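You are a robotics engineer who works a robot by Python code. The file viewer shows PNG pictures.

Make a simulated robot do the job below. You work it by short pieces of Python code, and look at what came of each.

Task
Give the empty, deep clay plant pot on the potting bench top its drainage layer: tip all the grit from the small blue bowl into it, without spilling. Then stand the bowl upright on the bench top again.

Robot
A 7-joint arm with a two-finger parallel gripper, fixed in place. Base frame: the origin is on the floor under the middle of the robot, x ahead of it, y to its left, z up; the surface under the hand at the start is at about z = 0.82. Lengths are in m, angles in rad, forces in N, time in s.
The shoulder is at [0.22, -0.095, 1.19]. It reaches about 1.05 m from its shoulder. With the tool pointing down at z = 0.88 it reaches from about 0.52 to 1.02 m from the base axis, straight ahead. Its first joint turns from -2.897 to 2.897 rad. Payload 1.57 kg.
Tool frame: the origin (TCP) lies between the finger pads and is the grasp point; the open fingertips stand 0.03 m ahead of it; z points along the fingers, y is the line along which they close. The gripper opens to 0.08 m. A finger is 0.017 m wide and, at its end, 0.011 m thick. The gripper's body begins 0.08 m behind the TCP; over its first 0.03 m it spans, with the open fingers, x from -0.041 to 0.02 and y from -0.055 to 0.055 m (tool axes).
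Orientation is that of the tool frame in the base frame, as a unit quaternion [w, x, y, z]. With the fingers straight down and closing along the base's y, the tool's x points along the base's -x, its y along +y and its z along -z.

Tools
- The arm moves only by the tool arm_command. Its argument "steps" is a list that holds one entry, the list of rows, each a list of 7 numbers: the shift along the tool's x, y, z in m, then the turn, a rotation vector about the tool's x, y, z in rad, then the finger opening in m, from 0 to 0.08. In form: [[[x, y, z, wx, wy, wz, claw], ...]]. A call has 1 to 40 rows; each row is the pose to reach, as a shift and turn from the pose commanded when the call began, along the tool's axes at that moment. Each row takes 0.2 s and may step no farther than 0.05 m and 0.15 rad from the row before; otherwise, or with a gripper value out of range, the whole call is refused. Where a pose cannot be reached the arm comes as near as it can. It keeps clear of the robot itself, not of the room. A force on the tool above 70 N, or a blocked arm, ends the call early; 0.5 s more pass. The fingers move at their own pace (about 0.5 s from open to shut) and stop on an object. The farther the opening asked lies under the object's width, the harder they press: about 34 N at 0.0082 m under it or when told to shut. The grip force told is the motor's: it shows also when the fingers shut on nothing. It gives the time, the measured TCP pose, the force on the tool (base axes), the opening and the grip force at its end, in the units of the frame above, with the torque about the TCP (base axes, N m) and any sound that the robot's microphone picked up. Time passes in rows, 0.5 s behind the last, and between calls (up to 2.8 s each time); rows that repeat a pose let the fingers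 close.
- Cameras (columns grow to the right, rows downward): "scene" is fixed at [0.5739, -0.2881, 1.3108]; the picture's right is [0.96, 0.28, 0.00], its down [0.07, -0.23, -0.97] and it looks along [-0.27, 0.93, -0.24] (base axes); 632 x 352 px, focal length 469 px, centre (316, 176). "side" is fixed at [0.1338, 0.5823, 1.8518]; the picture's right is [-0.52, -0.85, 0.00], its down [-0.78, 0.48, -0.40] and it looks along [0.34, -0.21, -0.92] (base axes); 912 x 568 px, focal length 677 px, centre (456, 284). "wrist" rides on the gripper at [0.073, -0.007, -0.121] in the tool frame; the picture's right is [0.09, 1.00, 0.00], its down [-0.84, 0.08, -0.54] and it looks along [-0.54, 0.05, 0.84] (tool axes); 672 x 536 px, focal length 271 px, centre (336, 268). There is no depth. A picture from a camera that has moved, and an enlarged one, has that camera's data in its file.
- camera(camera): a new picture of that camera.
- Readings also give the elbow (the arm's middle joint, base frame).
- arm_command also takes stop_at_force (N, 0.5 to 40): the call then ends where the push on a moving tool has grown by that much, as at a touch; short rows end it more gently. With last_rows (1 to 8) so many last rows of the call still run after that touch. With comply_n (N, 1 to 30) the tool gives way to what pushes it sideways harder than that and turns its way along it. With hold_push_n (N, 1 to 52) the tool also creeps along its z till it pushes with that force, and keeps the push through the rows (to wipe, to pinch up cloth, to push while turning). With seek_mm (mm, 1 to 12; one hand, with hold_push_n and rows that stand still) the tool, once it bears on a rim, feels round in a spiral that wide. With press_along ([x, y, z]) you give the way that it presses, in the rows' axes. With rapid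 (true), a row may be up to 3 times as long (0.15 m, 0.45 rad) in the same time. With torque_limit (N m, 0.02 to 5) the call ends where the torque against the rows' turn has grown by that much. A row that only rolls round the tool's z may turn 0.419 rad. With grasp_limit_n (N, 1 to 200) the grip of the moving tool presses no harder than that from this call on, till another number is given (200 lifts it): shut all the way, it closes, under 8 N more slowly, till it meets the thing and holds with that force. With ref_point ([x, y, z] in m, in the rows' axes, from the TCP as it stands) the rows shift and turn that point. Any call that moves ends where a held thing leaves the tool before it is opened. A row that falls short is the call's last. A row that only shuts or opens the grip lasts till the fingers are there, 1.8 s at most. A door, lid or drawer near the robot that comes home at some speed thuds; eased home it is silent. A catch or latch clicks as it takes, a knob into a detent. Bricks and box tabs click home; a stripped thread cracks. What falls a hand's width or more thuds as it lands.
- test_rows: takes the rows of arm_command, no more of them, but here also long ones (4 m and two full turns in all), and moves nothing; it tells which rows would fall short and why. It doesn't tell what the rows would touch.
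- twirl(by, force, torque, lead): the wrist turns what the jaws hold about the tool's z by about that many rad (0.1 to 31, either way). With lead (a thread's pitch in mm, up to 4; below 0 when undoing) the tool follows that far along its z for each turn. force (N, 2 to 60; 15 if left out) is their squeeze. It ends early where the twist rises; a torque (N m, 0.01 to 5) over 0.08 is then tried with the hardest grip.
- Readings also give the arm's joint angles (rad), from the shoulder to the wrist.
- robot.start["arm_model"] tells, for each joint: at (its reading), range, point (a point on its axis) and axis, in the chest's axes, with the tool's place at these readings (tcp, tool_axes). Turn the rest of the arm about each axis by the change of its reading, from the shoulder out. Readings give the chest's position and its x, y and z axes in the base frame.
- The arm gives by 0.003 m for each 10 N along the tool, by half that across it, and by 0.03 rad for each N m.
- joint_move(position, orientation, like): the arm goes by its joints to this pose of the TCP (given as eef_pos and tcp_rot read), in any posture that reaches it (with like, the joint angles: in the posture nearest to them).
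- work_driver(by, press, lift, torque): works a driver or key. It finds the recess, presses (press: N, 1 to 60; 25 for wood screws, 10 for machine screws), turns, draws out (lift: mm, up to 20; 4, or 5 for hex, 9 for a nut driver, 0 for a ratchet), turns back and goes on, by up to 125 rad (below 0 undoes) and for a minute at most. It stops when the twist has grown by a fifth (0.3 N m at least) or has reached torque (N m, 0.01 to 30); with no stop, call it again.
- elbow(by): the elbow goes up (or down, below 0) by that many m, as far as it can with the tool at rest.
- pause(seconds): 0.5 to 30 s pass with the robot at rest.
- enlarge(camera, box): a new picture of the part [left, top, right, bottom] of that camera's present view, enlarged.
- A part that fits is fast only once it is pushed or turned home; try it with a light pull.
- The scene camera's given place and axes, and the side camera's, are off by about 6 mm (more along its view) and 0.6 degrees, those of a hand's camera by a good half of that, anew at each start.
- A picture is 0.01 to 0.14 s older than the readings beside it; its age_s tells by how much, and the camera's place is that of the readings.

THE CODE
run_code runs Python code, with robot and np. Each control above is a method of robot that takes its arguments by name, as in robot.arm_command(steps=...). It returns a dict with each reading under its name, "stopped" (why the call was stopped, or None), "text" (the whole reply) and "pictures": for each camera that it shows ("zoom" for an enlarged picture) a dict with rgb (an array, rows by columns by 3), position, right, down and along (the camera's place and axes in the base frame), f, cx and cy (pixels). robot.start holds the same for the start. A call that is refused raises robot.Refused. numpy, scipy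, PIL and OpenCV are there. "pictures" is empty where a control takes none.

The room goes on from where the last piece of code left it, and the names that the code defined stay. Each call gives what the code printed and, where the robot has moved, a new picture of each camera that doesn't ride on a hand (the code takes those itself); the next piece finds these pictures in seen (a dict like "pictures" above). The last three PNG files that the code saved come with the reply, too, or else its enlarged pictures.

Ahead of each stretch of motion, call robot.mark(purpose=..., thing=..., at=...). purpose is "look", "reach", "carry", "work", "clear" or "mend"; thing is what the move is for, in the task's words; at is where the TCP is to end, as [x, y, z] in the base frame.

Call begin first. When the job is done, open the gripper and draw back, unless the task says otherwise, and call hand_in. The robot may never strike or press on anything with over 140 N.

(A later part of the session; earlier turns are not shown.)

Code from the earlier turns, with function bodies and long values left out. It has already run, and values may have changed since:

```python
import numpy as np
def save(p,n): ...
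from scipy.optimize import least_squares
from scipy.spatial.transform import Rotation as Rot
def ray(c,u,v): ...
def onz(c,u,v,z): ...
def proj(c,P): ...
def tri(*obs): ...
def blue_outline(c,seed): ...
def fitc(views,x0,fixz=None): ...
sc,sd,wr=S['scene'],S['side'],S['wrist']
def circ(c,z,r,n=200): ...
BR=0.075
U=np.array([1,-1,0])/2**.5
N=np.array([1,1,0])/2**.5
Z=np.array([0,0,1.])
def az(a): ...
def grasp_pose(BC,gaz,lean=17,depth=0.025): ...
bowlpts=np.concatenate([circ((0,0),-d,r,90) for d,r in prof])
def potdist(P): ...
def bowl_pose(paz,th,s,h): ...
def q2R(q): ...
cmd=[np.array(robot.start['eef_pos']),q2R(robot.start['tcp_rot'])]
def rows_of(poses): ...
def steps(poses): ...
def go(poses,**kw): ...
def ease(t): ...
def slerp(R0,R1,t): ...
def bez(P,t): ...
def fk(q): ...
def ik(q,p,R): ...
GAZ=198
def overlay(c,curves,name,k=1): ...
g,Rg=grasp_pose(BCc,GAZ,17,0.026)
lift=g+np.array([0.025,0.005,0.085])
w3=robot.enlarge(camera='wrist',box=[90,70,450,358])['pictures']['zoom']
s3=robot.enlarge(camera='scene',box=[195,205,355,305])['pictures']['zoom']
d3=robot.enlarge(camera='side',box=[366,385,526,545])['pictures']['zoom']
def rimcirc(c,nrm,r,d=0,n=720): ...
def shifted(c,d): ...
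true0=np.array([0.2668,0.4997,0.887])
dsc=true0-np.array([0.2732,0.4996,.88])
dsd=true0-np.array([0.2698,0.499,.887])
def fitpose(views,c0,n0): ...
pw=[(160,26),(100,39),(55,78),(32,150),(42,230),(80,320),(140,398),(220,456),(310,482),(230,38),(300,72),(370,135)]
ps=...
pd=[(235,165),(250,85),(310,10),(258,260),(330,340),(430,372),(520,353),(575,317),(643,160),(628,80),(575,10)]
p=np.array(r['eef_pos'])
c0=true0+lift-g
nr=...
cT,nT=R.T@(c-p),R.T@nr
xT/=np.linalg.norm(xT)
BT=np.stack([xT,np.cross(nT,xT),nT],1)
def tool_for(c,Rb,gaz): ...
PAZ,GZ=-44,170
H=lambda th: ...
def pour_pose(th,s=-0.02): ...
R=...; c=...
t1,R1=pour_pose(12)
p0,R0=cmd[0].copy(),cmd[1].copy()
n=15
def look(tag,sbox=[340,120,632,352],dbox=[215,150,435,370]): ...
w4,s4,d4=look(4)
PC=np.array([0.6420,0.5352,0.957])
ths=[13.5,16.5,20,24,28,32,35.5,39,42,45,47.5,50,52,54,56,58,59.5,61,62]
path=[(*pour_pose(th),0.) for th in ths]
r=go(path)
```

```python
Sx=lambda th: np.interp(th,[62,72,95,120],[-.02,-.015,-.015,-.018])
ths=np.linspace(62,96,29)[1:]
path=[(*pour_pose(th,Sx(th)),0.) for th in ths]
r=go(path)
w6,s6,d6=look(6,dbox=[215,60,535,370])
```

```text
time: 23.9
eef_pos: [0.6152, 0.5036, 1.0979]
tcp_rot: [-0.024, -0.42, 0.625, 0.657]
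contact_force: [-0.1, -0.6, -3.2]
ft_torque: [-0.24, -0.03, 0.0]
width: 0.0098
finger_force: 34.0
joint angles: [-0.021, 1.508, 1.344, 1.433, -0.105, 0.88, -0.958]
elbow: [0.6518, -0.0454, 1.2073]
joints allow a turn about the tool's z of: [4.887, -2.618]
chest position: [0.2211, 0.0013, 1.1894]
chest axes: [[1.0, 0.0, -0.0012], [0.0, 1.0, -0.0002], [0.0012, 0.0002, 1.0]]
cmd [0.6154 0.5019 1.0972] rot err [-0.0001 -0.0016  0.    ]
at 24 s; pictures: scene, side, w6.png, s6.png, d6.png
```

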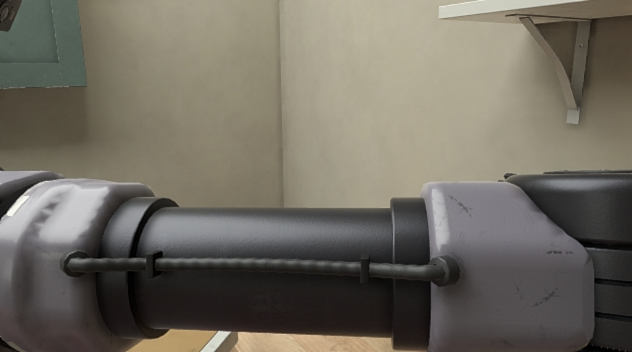

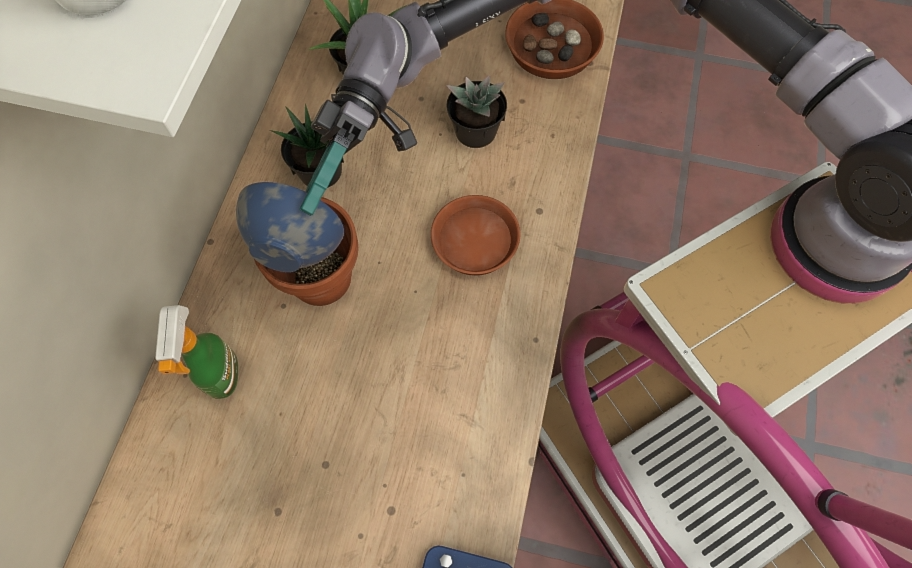

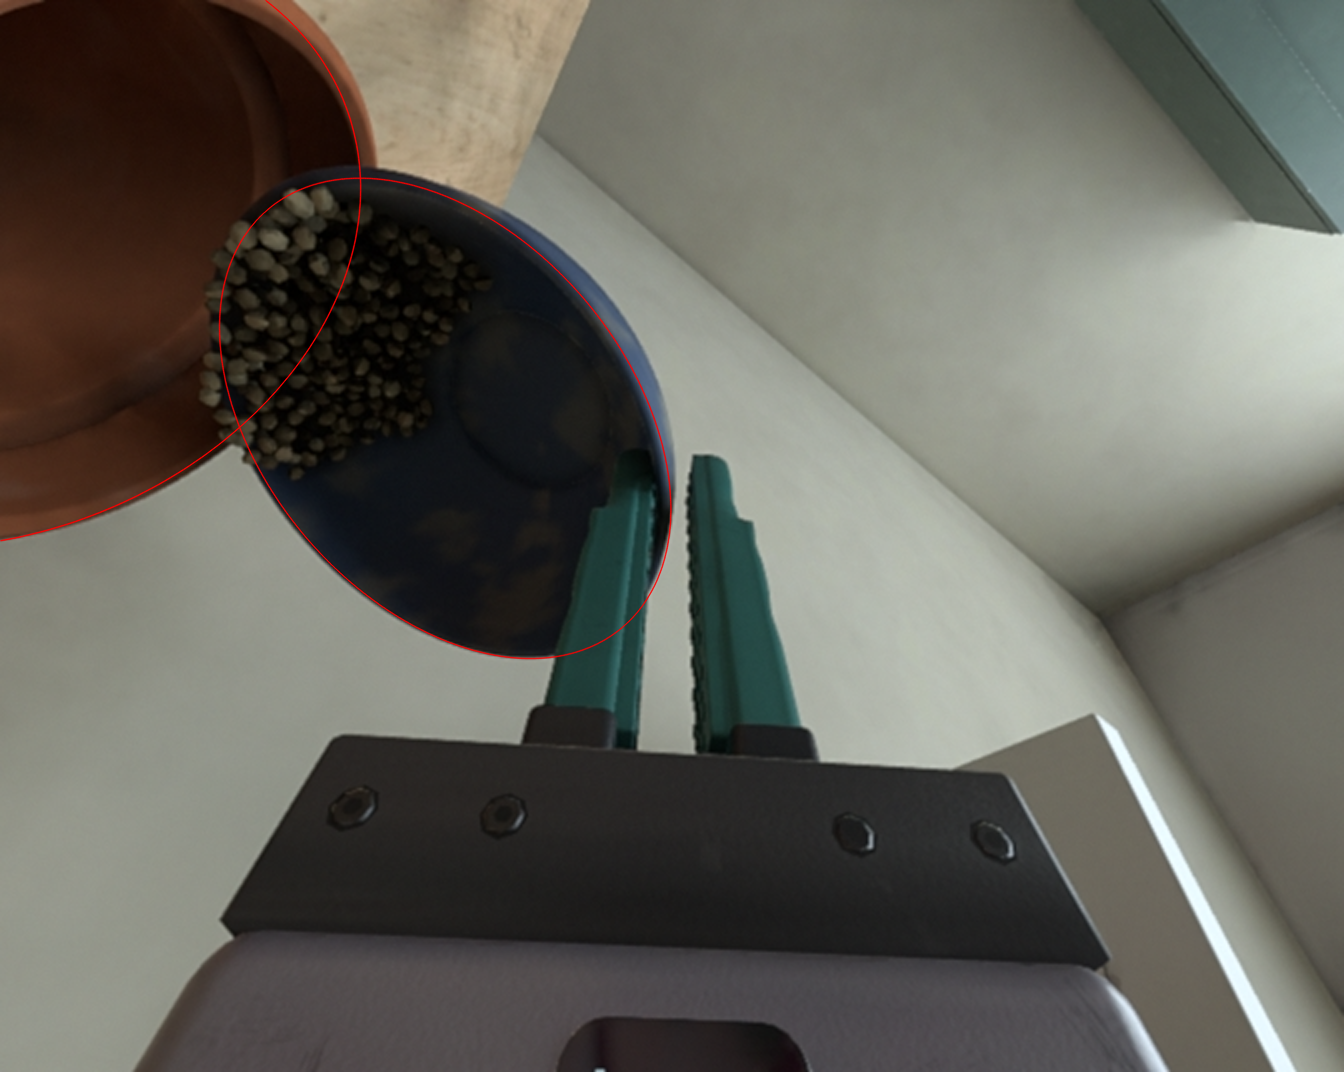

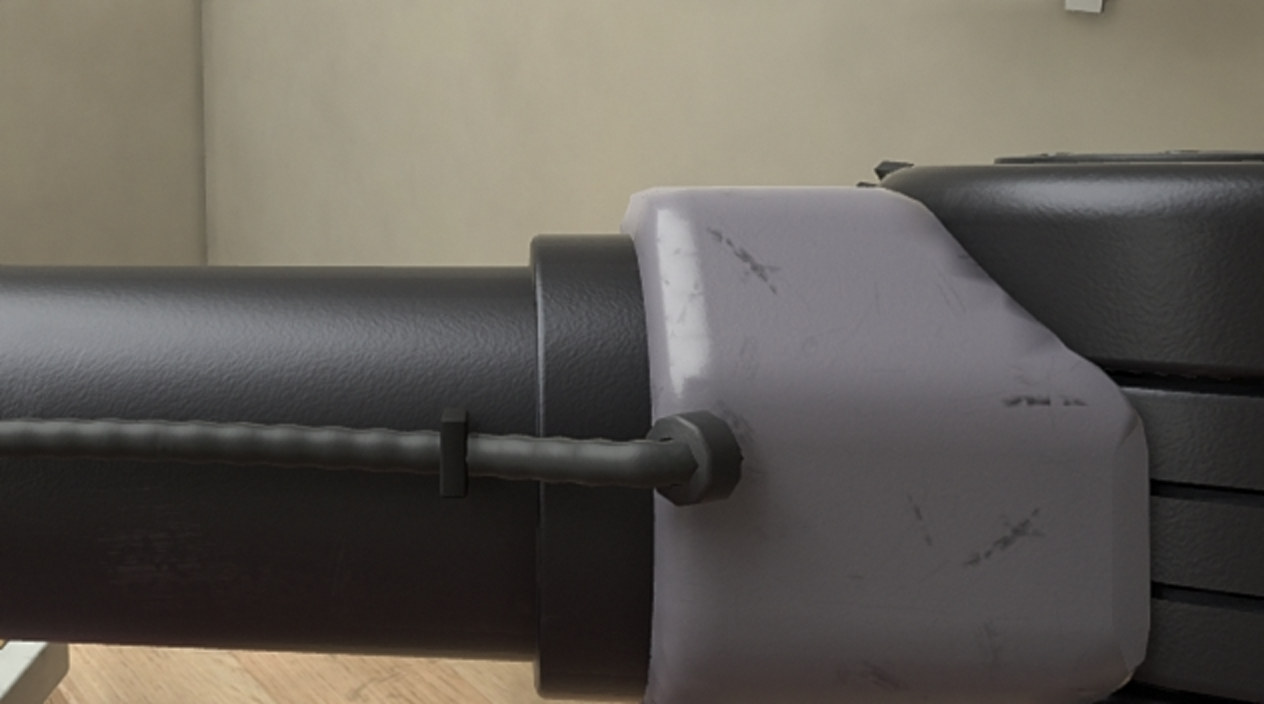

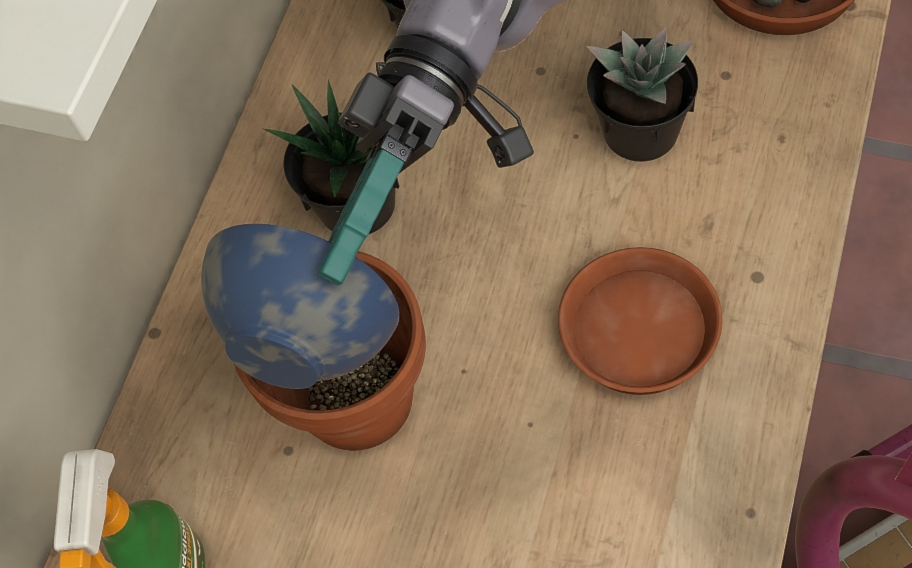

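```python
p=np.array(r['eef_pos']);R=q2R(r['tcp_rot']); c=p+R@cT; nr=R@nT
w6b=robot.camera(camera='wrist')['pictures']['wrist']; overlay(w6b,[rimcirc(c,nr,BR),circ(PC,PC[2],.077)],'w6b.png',2)
for u,v in ((325,190),(210,300),(250,460)):
    d=ray(w6,u/2,v/2); P=w6['position']+d*((c-w6['position'])@nr)/(d@nr); print((P-PC)@az(PAZ),(P-PC)@az(PAZ+90),P[2]-PC[2])
def un(P): return np.array([P[0]*U[0]+P[1]*U[1],P[0]*N[0]+P[1]*N[1],P[2]]).round(3)
print('succ',un(tri((sd,477,100),(wr,293,303))[0]),[un(onz(d6,u,v,.93)) for u,v in ((587,47),(665,30),(692,43),(665,102))])
print('aloe',un(tri((sd,358,45),(wr,330,362))[0]),[un(onz(sd,u,v,.97)) for u,v in ((311,48),(409,60),(405,6))])
for a,b in (((264,129),(1062,548)),((293,85),(1164,535)),((329,80),(1246,540))):
    P,e=tri((d6,*a),(s4,b[0]/2,b[1]/2)); print('leaf',un(P),e)
q=np.array(r['joint angles'])
for th in range(98,135,2):
    t,RR=pour_pose(th,Sx(th)); q,e=ik(q,t,RR); pts=fk(q)[2]
    if th%4==0: print(th,q.round(2),[un(a) for a in pts[3:6]],'cam',un(t+RR@np.array([.073,-.007,-.121])))
```

```text
-0.013914080805836915 -0.050524353122258614 0.02683620061249814
-0.01663136779584726 0.0025076335461323117 0.0007558537198685267
-0.014525962844258049 0.05200370174595599 0.0211051639398514
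succ [0.419 0.647 0.91 ] [array([0.425, 0.703, 0.93 ]), array([0.462, 0.637, 0.93 ]), array([0.453, 0.609, 0.93 ]), array([0.381, 0.619, 0.93 ])]
aloe [0.496 0.885 0.905] [array([0.416, 0.934, 0.97 ]), array([0.43 , 0.767, 0.97 ]), array([0.543, 0.805, 0.97 ])]
leaf [0.218 0.914 0.956] [np.float64(0.03863493568677227), np.float64(0.03863493568677229)]
leaf [0.262 0.907 0.979] [np.float64(0.02592051369023928), np.float64(0.025920513690239448)]
leaf [0.29  0.894 0.982] [np.float64(0.006686585039994181), np.float64(0.006686585039994245)]
100 [-0.01  1.57  1.37  1.41 -0.1   0.92 -1.  ] [array([0.5  , 0.425, 1.185]), array([0.462, 0.547, 1.162]), array([0.311, 0.755, 1.11 ])] cam [0.202 0.713 1.059]
104 [ 0.01  1.62  1.39  1.39 -0.09  0.96 -1.04] [array([0.503, 0.421, 1.163]), array([0.468, 0.544, 1.14 ]), array([0.32 , 0.756, 1.092])] cam [0.208 0.713 1.049]
108 [ 0.02  1.67  1.42  1.38 -0.09  1.   -1.08] [array([0.505, 0.417, 1.142]), array([0.472, 0.541, 1.118]), array([0.329, 0.756, 1.074])] cam [0.214 0.713 1.039]
112 [ 0.02  1.72  1.44  1.36 -0.08  1.05 -1.11] [array([0.505, 0.414, 1.121]), array([0.474, 0.538, 1.097]), array([0.335, 0.756, 1.055])] cam [0.218 0.713 1.028]
116 [ 0.03  1.77  1.46  1.33 -0.07  1.09 -1.15] [array([0.503, 0.41 , 1.101]), array([0.475, 0.534, 1.076]), array([0.341, 0.756, 1.035])] cam [0.222 0.713 1.017]
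120 [ 0.03  1.81  1.48  1.31 -0.07  1.14 -1.18] [array([0.5  , 0.407, 1.082]), array([0.474, 0.532, 1.055]), array([0.345, 0.756, 1.015])] cam [0.225 0.713 1.006]
124 [ 0.02  1.86  1.5   1.28 -0.07  1.2  -1.22] [array([0.496, 0.404, 1.063]), array([0.472, 0.529, 1.035]), array([0.348, 0.756, 0.995])] cam [0.228 0.713 0.994]
128 [ 0.02  1.9   1.52  1.25 -0.06  1.25 -1.25] [array([0.49 , 0.402, 1.046]), array([0.469, 0.526, 1.015]), array([0.35 , 0.756, 0.975])] cam [0.23  0.713 0.982]
132 [ 0.01  1.95  1.54  1.22 -0.06  1.31 -1.28] [array([0.483, 0.4  , 1.029]), array([0.464, 0.524, 0.996]), array([0.35 , 0.756, 0.955])] cam [0.231 0.713 0.97 ]
at 24 s; pictures: w6b.png
```

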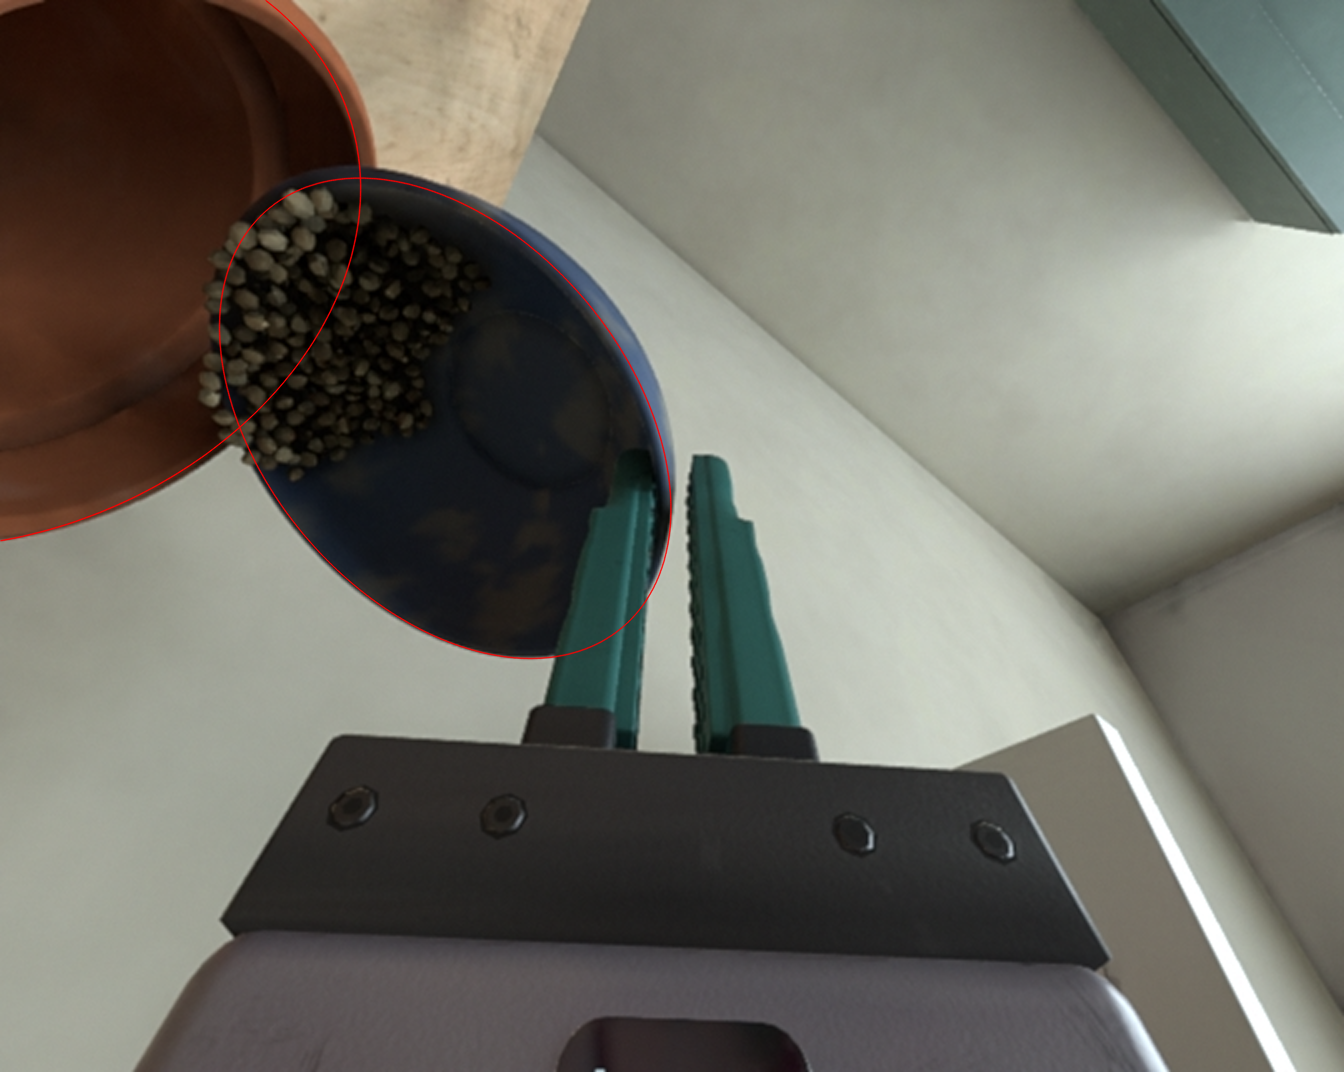

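```python
H=lambda th: np.interp(th,[0,10,20,30,40,50,60,70,80,90,96,102,112,120,130],[.092,.080,.067,.053,.039,.029,.021,.014,.008,.004,.0034,-.003,-.004,0,.01])
ths=np.linspace(96,117,20)[1:]
path=[(*pour_pose(th,Sx(th)),0.) for th in ths]
r=go(path)
w7,s7,d7=look(7,dbox=[215,20,575,370])
```

```text
time: 28.2
eef_pos: [0.6468, 0.471, 1.0751]
tcp_rot: [-0.053, -0.331, 0.529, 0.78]
contact_force: [-0.5, 0.5, -3.8]
ft_torque: [-0.25, -0.03, -0.02]
width: 0.0098
finger_force: 33.9
joint angles: [0.026, 1.78, 1.457, 1.33, -0.072, 1.103, -1.164]
elbow: [0.6444, -0.0672, 1.0959]
joints allow a turn about the tool's z of: [5.585, -2.094]
chest position: [0.2211, 0.0012, 1.1894]
chest axes: [[1.0, 0.0, -0.0012], [0.0, 1.0, -0.0001], [0.0012, 0.0001, 1.0]]
cmd [0.6479 0.4704 1.0763] rot err [-0.0018 -0.0029  0.0013]
at 28 s; pictures: scene, side, w7.png, s7.png, d7.png
```

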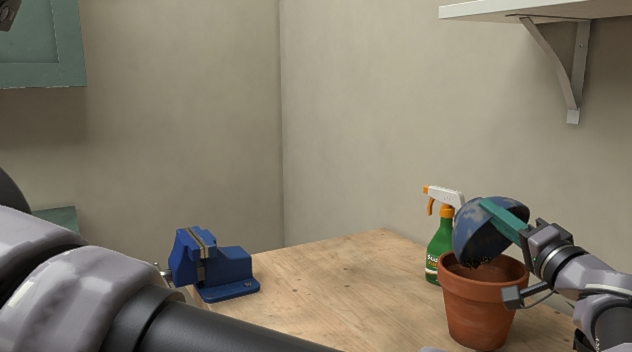

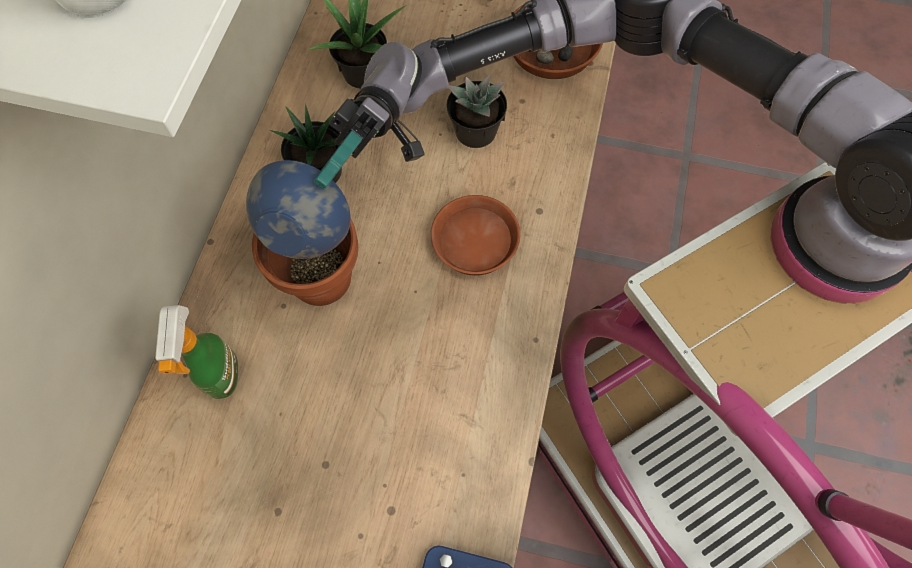

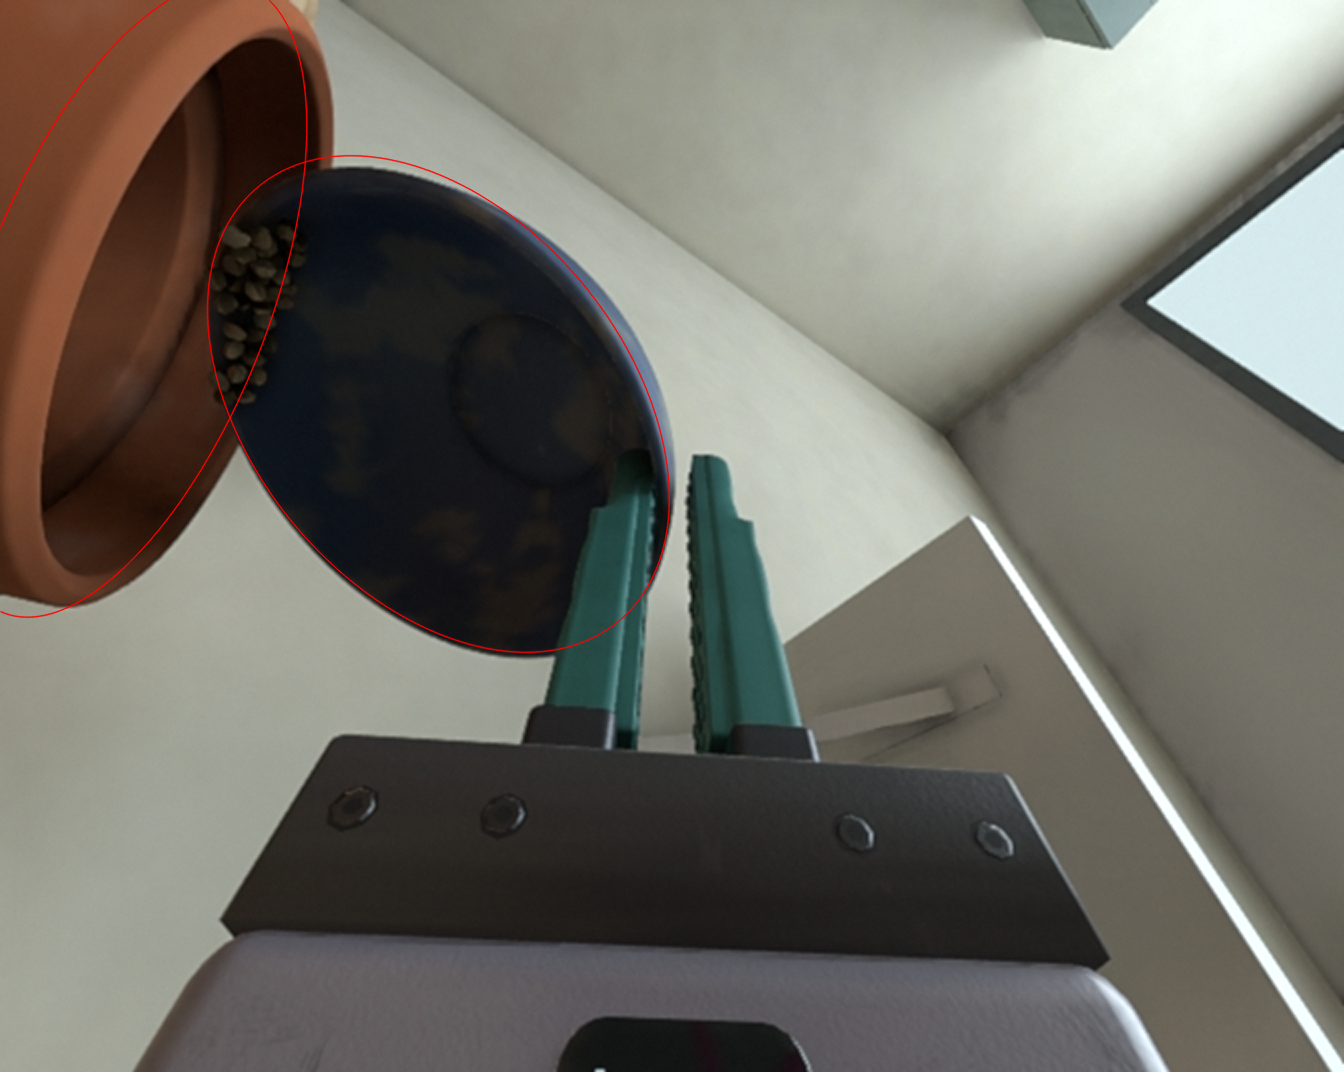

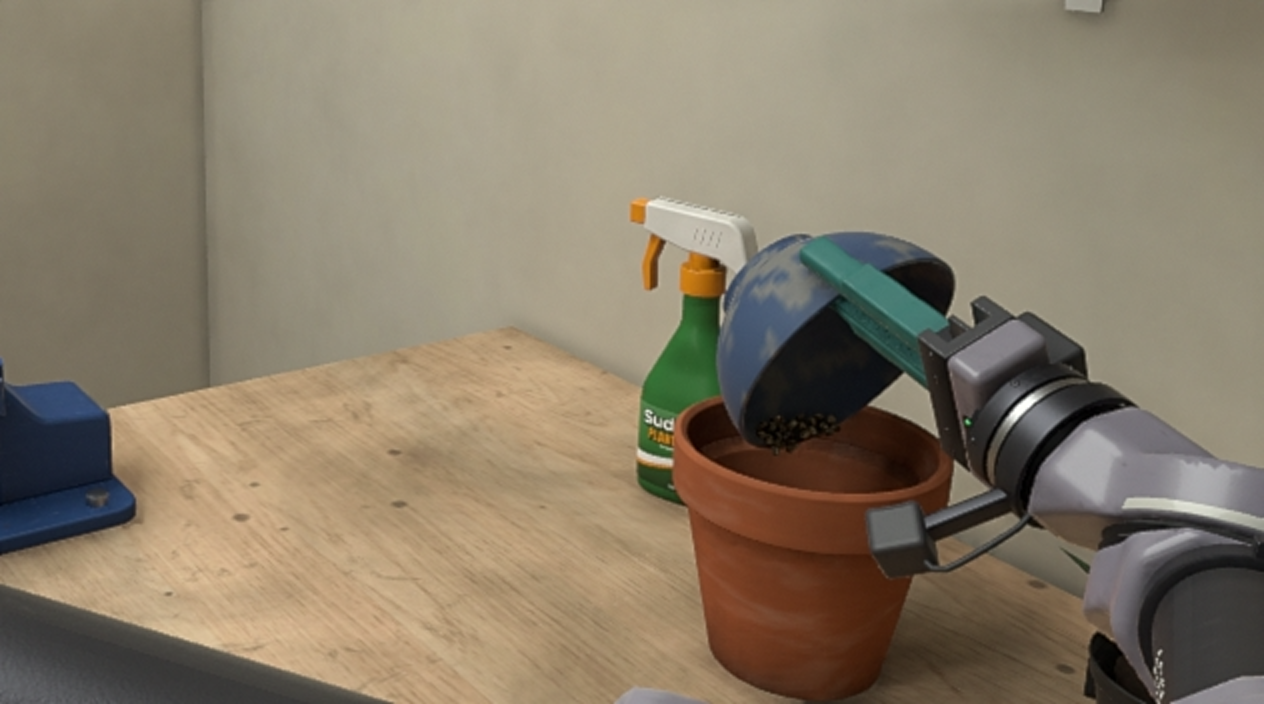

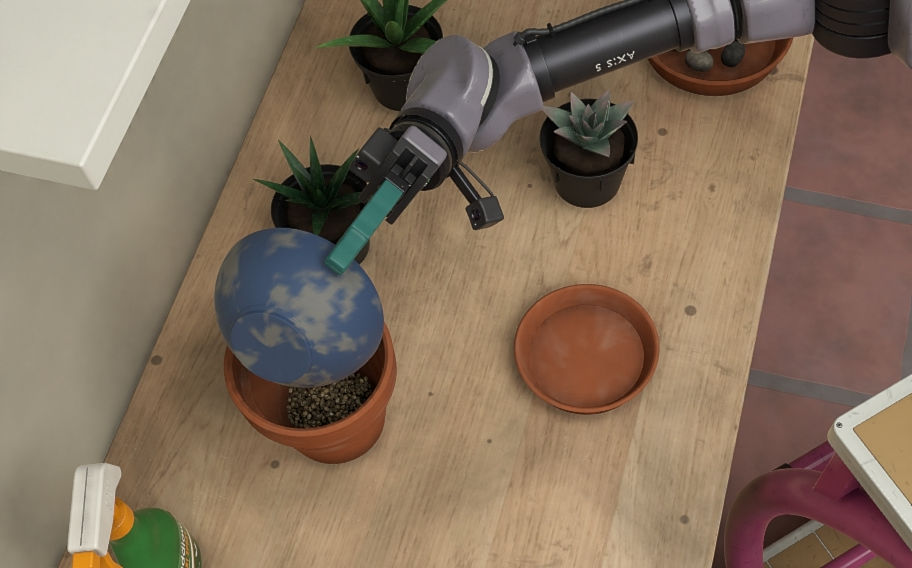

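```python
H=lambda th: np.interp(th,[0,10,20,30,40,50,60,70,80,90,96,102,112,117,130],[.092,.080,.067,.053,.039,.029,.021,.014,.008,.004,.0034,-.003,-.004,-.0015,.030])
ths=np.linspace(117,130,11)[1:]
path=[(*pour_pose(th,Sx(th)),0.) for th in ths]
robot.mark(purpose='work',thing='grit from the small blue bowl into the clay plant pot',at=path[-1][0].tolist())
r=go(path)
w8,s8,d8=look(8,dbox=[215,20,575,370])
```

```text
time: 30.8
eef_pos: [0.6657, 0.4538, 1.0883]
tcp_rot: [-0.069, -0.268, 0.457, 0.846]
contact_force: [-0.3, 0.6, -2.9]
ft_torque: [-0.25, -0.03, -0.01]
width: 0.0098
finger_force: 33.9
joint angles: [0.024, 1.868, 1.501, 1.281, 0.023, 1.246, -1.276]
elbow: [0.6358, -0.0641, 1.0608]
joints allow a turn about the tool's z of: [5.585, -1.92]
chest position: [0.2223, -0.0, 1.1886]
chest axes: [[1.0, 0.0, -0.0012], [0.0, 1.0, -0.0001], [0.0012, 0.0001, 1.0]]
cmd [0.6659 0.453  1.0897] rot err [ 0.0058  0.0006 -0.0002]
at 31 s; pictures: scene, side, w8.png, s8.png, d8.png
```

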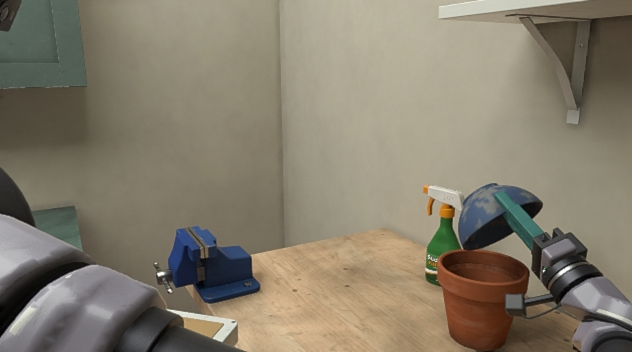

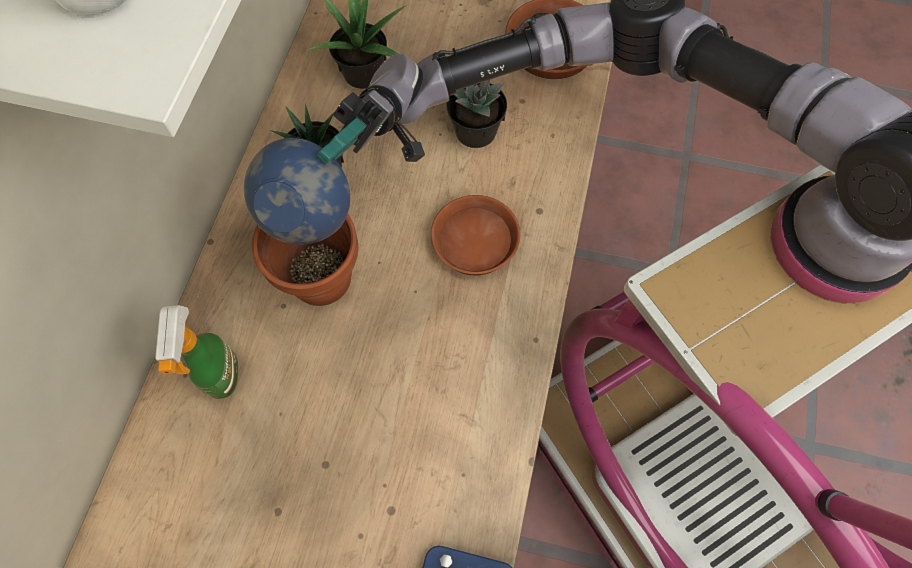

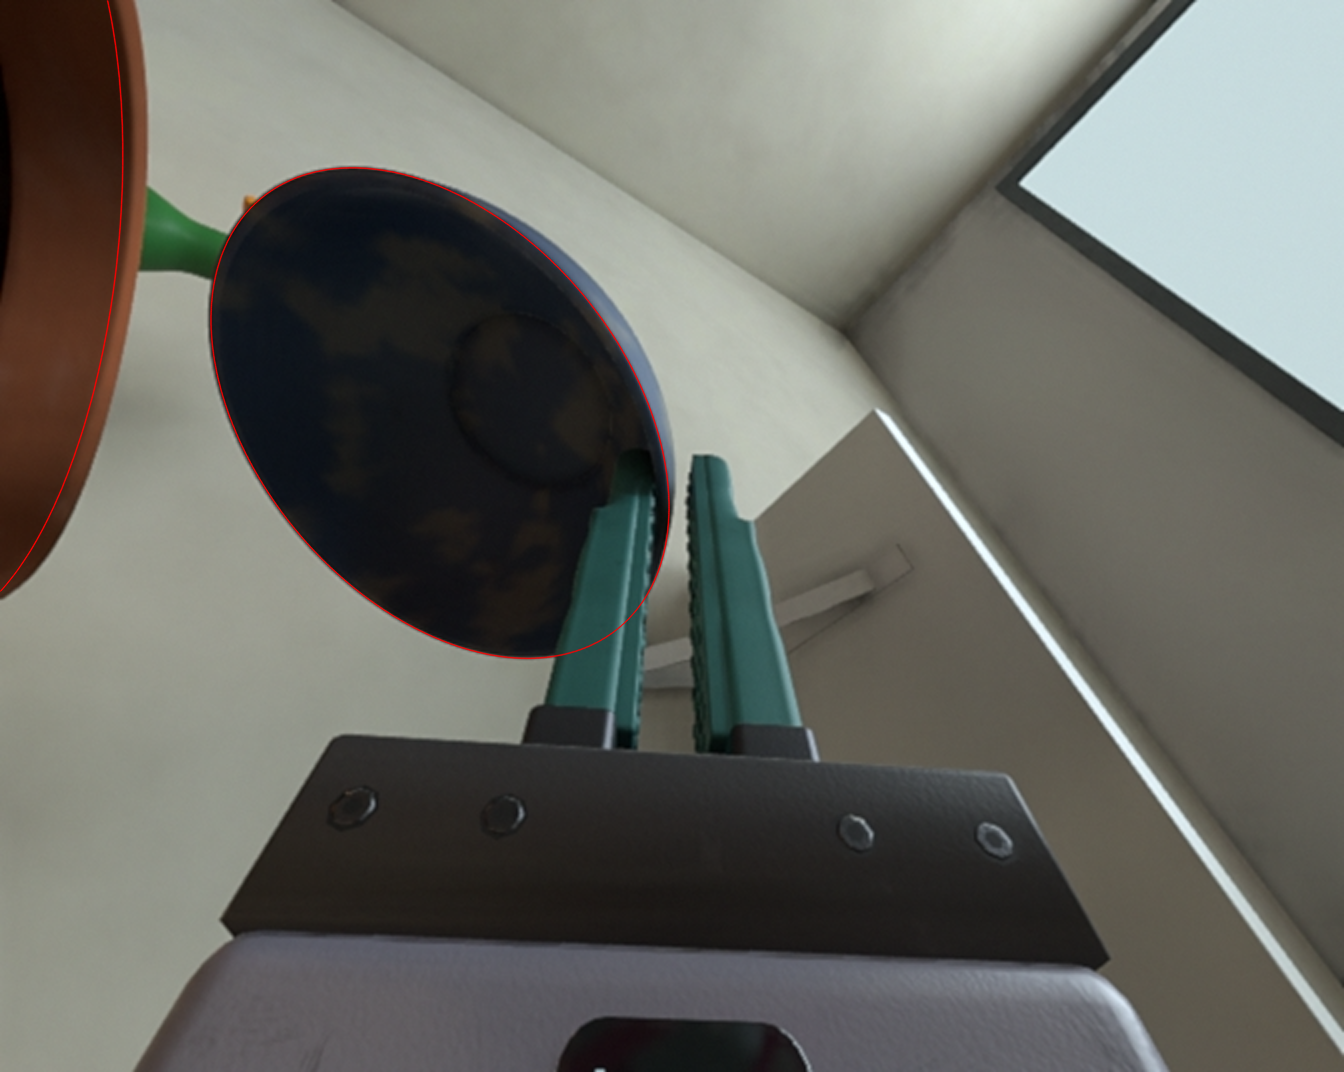

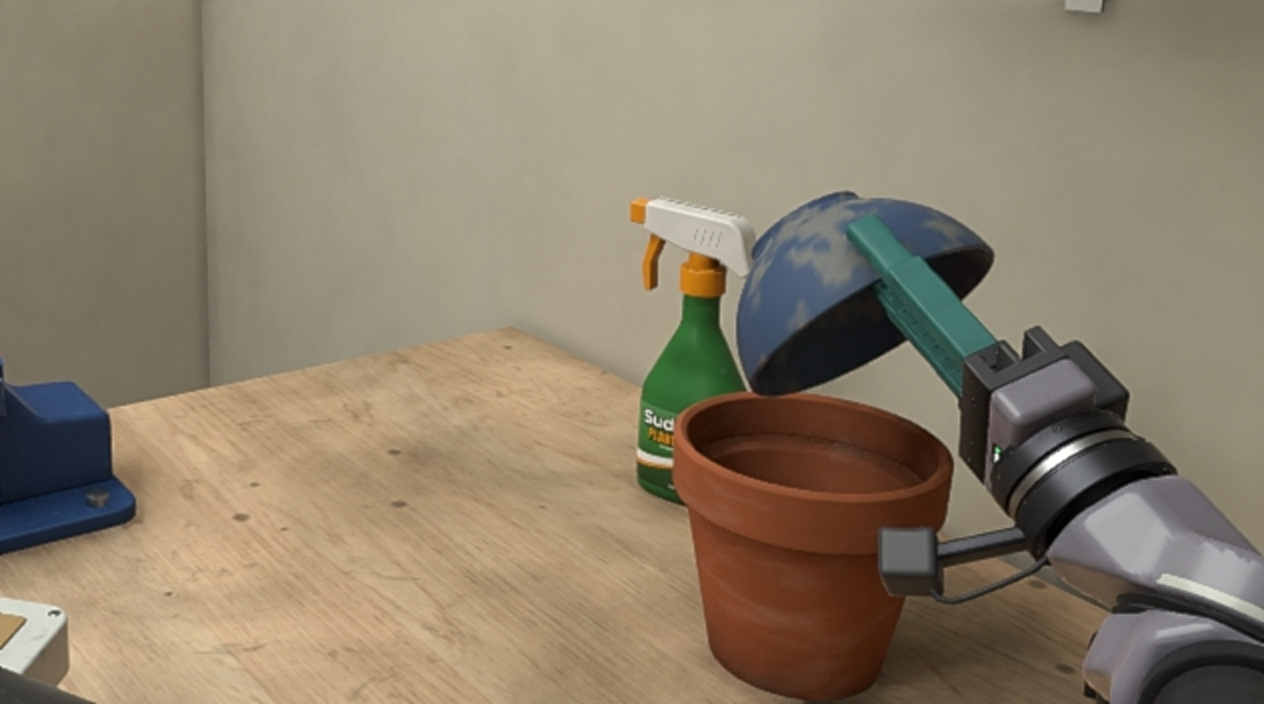

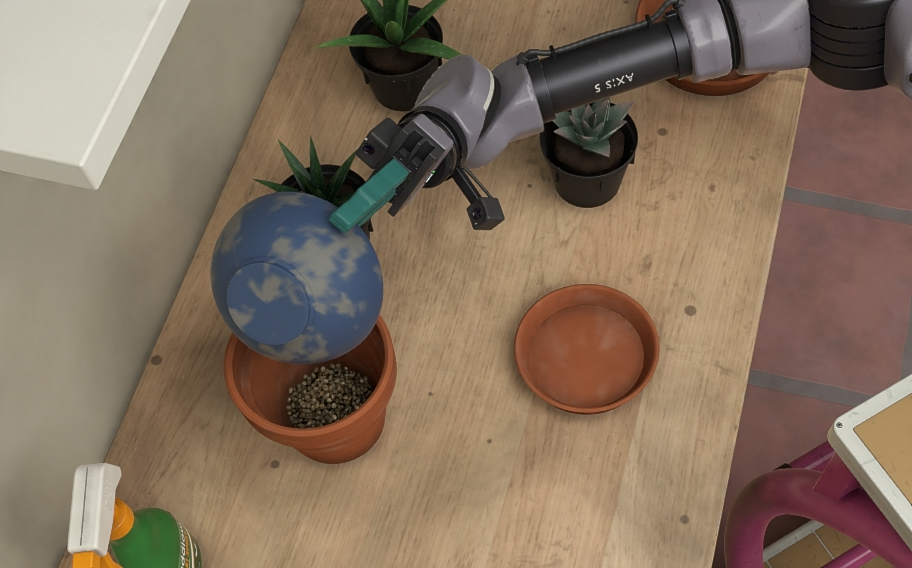

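```python
PCold=PC.copy(); PC=np.array([0.642,0.5352,0.964])
tf,Rf=tool_for(np.array([0.272,0.502,0.887]),np.eye(3),GAZ)
hov=tf+Z*0.012
p0,R0=cmd[0].copy(),cmd[1].copy()
c0=p0+R0@cT; c1=hov+Rf@cT
n=28
path=[]
for t in np.arange(1,n+1)/n:
    e=ease(t); a=min(t/.9,1); R=slerp(R0,Rf,.7*ease(a)+.3*a)
    c=bez([c0,c0+np.array([-.07,-.02,.05]),c1+np.array([.03,0,.17]),c1],e)
    path.append((c-R@cT,R,0.))
print(steps(path)); q=np.array(r['joint angles'])
for pp,RR,_ in path:
    P=pp+RR@cT+bowlpts@(RR@BT).T; w=pp-RR[:,2]*.225; q,e=ik(q,pp,RR)
    ds=np.linalg.norm([max(-.047-w@U,0),max(.811-w@N,0),1.385-w[2]])
    print('pot',round(potdist(P),3),'low',P[:,2].min().round(3),'wrist',un(w),'shelf',ds.round(3),'cam',un(pp+RR@np.array([.073,-.007,-.121])),'elb',un(fk(q)[2][3]),q[4:].round(2))
print(robot.test_rows(steps=[rows_of(path)])['text'])
```

```text
(np.float64(0.0336488969511053), 0.12297281684347577)
pot 0.041 low 0.986 wrist [0.352 0.757 1.   ] shelf 0.389 cam [0.232 0.713 1.007] elb [0.498 0.405 1.069] [ 0.01  1.24 -1.27]
pot 0.039 low 0.985 wrist [0.353 0.756 1.012] shelf 0.377 cam [0.233 0.712 1.013] elb [0.502 0.405 1.08 ] [-0.    1.22 -1.26]
pot 0.038 low 0.985 wrist [0.353 0.755 1.028] shelf 0.361 cam [0.234 0.71  1.021] elb [0.507 0.406 1.095] [-0.02  1.2  -1.24]
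pot 0.036 low 0.986 wrist [0.35  0.752 1.048] shelf 0.343 cam [0.233 0.706 1.031] elb [0.512 0.406 1.114] [-0.04  1.16 -1.23]
pot 0.034 low 0.987 wrist [0.346 0.747 1.07 ] shelf 0.322 cam [0.23  0.701 1.043] elb [0.517 0.406 1.136] [-0.05  1.12 -1.2 ]
pot 0.031 low 0.988 wrist [0.337 0.74  1.094] shelf 0.3 cam [0.225 0.694 1.056] elb [0.521 0.406 1.161] [-0.07  1.06 -1.18]
pot 0.029 low 0.989 wrist [0.325 0.731 1.12 ] shelf 0.277 cam [0.217 0.684 1.07 ] elb [0.523 0.405 1.19 ] [-0.08  1.   -1.14]
pot 0.027 low 0.99 wrist [0.308 0.719 1.146] shelf 0.256 cam [0.206 0.673 1.084] elb [0.521 0.405 1.223] [-0.09  0.93 -1.11]
pot 0.028 low 0.992 wrist [0.285 0.705 1.171] shelf 0.239 cam [0.192 0.659 1.098] elb [0.515 0.405 1.258] [-0.1   0.85 -1.06]
pot 0.029 low 0.993 wrist [0.258 0.688 1.195] shelf 0.226 cam [0.174 0.643 1.111] elb [0.503 0.405 1.297] [-0.11  0.77 -1.  ]
pot 0.034 low 0.993 wrist [0.226 0.668 1.217] shelf 0.22 cam [0.154 0.626 1.122] elb [0.484 0.405 1.337] [-0.12  0.68 -0.94]
pot 0.042 low 0.992 wrist [0.19  0.647 1.236] shelf 0.222 cam [0.13  0.606 1.131] elb [0.457 0.405 1.379] [-0.13  0.6  -0.87]
pot 0.055 low 0.989 wrist [0.151 0.624 1.25 ] shelf 0.23 cam [0.104 0.586 1.138] elb [0.42  0.403 1.42 ] [-0.13  0.52 -0.79]
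pot 0.072 low 0.984 wrist [0.109 0.6   1.26 ] shelf 0.245 cam [0.076 0.566 1.142] elb [0.375 0.398 1.458] [-0.14  0.45 -0.71]
pot 0.09 low 0.977 wrist [0.067 0.576 1.265] shelf 0.264 cam [0.048 0.545 1.143] elb [0.322 0.39  1.49 ] [-0.15  0.4  -0.61]
pot 0.109 low 0.964 wrist [0.024 0.552 1.265] shelf 0.285 cam [0.019 0.525 1.141] elb [0.265 0.378 1.514] [-0.17  0.36 -0.51]
pot 0.128 low 0.951 wrist [-0.018  0.53   1.261] shelf 0.308 cam [-0.008  0.505  1.136] elb [0.207 0.363 1.529] [-0.21  0.34 -0.4 ]
pot 0.145 low 0.938 wrist [-0.057  0.508  1.251] shelf 0.331 cam [-0.034  0.488  1.128] elb [0.151 0.346 1.535] [-0.26  0.33 -0.29]
pot 0.162 low 0.924 wrist [-0.093  0.489  1.238] shelf 0.357 cam [-0.058  0.472  1.117] elb [0.102 0.33  1.533] [-0.33  0.35 -0.17]
pot 0.176 low 0.91 wrist [-0.126  0.471  1.222] shelf 0.385 cam [-0.08   0.458  1.104] elb [0.058 0.315 1.525] [-0.4   0.37 -0.07]
pot 0.189 low 0.896 wrist [-0.154  0.457  1.204] shelf 0.412 cam [-0.098  0.446  1.09 ] elb [0.021 0.301 1.513] [-0.46  0.41  0.01]
pot 0.198 low 0.883 wrist [-0.177  0.445  1.185] shelf 0.437 cam [-0.114  0.437  1.075] elb [-0.01   0.291  1.499] [-0.5   0.44  0.06]
pot 0.206 low 0.87 wrist [-0.196  0.435  1.167] shelf 0.46 cam [-0.126  0.43   1.061] elb [-0.036  0.282  1.484] [-0.53  0.47  0.1 ]
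pot 0.211 low 0.858 wrist [-0.211  0.428  1.15 ] shelf 0.478 cam [-0.135  0.424  1.047] elb [-0.055  0.276  1.47 ] [-0.56  0.5   0.13]
pot 0.215 low 0.849 wrist [-0.221  0.423  1.135] shelf 0.493 cam [-0.142  0.421  1.036] elb [-0.069  0.271  1.458] [-0.57  0.52  0.15]
pot 0.217 low 0.84 wrist [-0.224  0.421  1.126] shelf 0.5 cam [-0.144  0.419  1.027] elb [-0.076  0.271  1.452] [-0.58  0.51  0.16]
pot 0.218 low 0.835 wrist [-0.224  0.42   1.121] shelf 0.504 cam [-0.145  0.418  1.022] elb [-0.079  0.272  1.448] [-0.57  0.5   0.17]
pot 0.219 low 0.833 wrist [-0.225  0.42   1.119] shelf 0.505 cam [-0.145  0.418  1.02 ] elb [-0.08   0.272  1.446] [-0.57  0.5   0.17]
every row is in reach
at 31 s; pictures: scene, side
```

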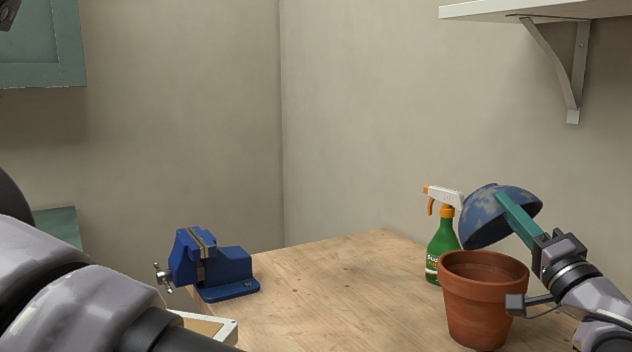

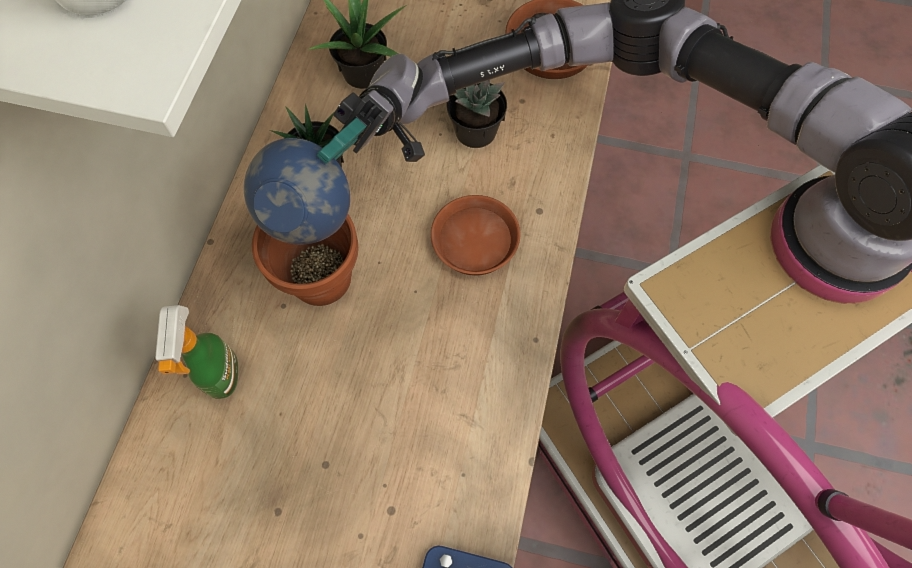

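```python
robot.mark(purpose='carry',thing='small blue bowl',at=tf.tolist())
r=go(path)
w9,s9,d9=look(9,sbox=[170,220,370,340],dbox=[215,150,575,520])
print(tf,g)
```

```text
time: 37.6
eef_pos: [0.1998, 0.4777, 0.9035]
tcp_rot: [-0.125, 0.788, -0.597, 0.077]
contact_force: [0.6, 0.4, -2.3]
ft_torque: [-0.11, 0.25, 0.02]
width: 0.0098
finger_force: 33.9
joint angles: [-1.841, 0.848, -0.159, 1.852, -0.553, 0.487, 0.164]
elbow: [0.1337, 0.2508, 1.4465]
joints allow a turn about the tool's z of: [1.745, -3.491]
chest position: [0.2204, 0.0004, 1.1888]
chest axes: [[1.0, 0.0, -0.0006], [0.0, 1.0, -0.0009], [0.0006, 0.0009, 1.0]]
cmd [0.1997 0.4785 0.9037] rot err [0.004  0.0024 0.0027]
[0.1997 0.4785 0.8917] [0.1959 0.4773 0.8918]
at 38 s; pictures: scene, side, w9.png, s9.png, d9.png
```

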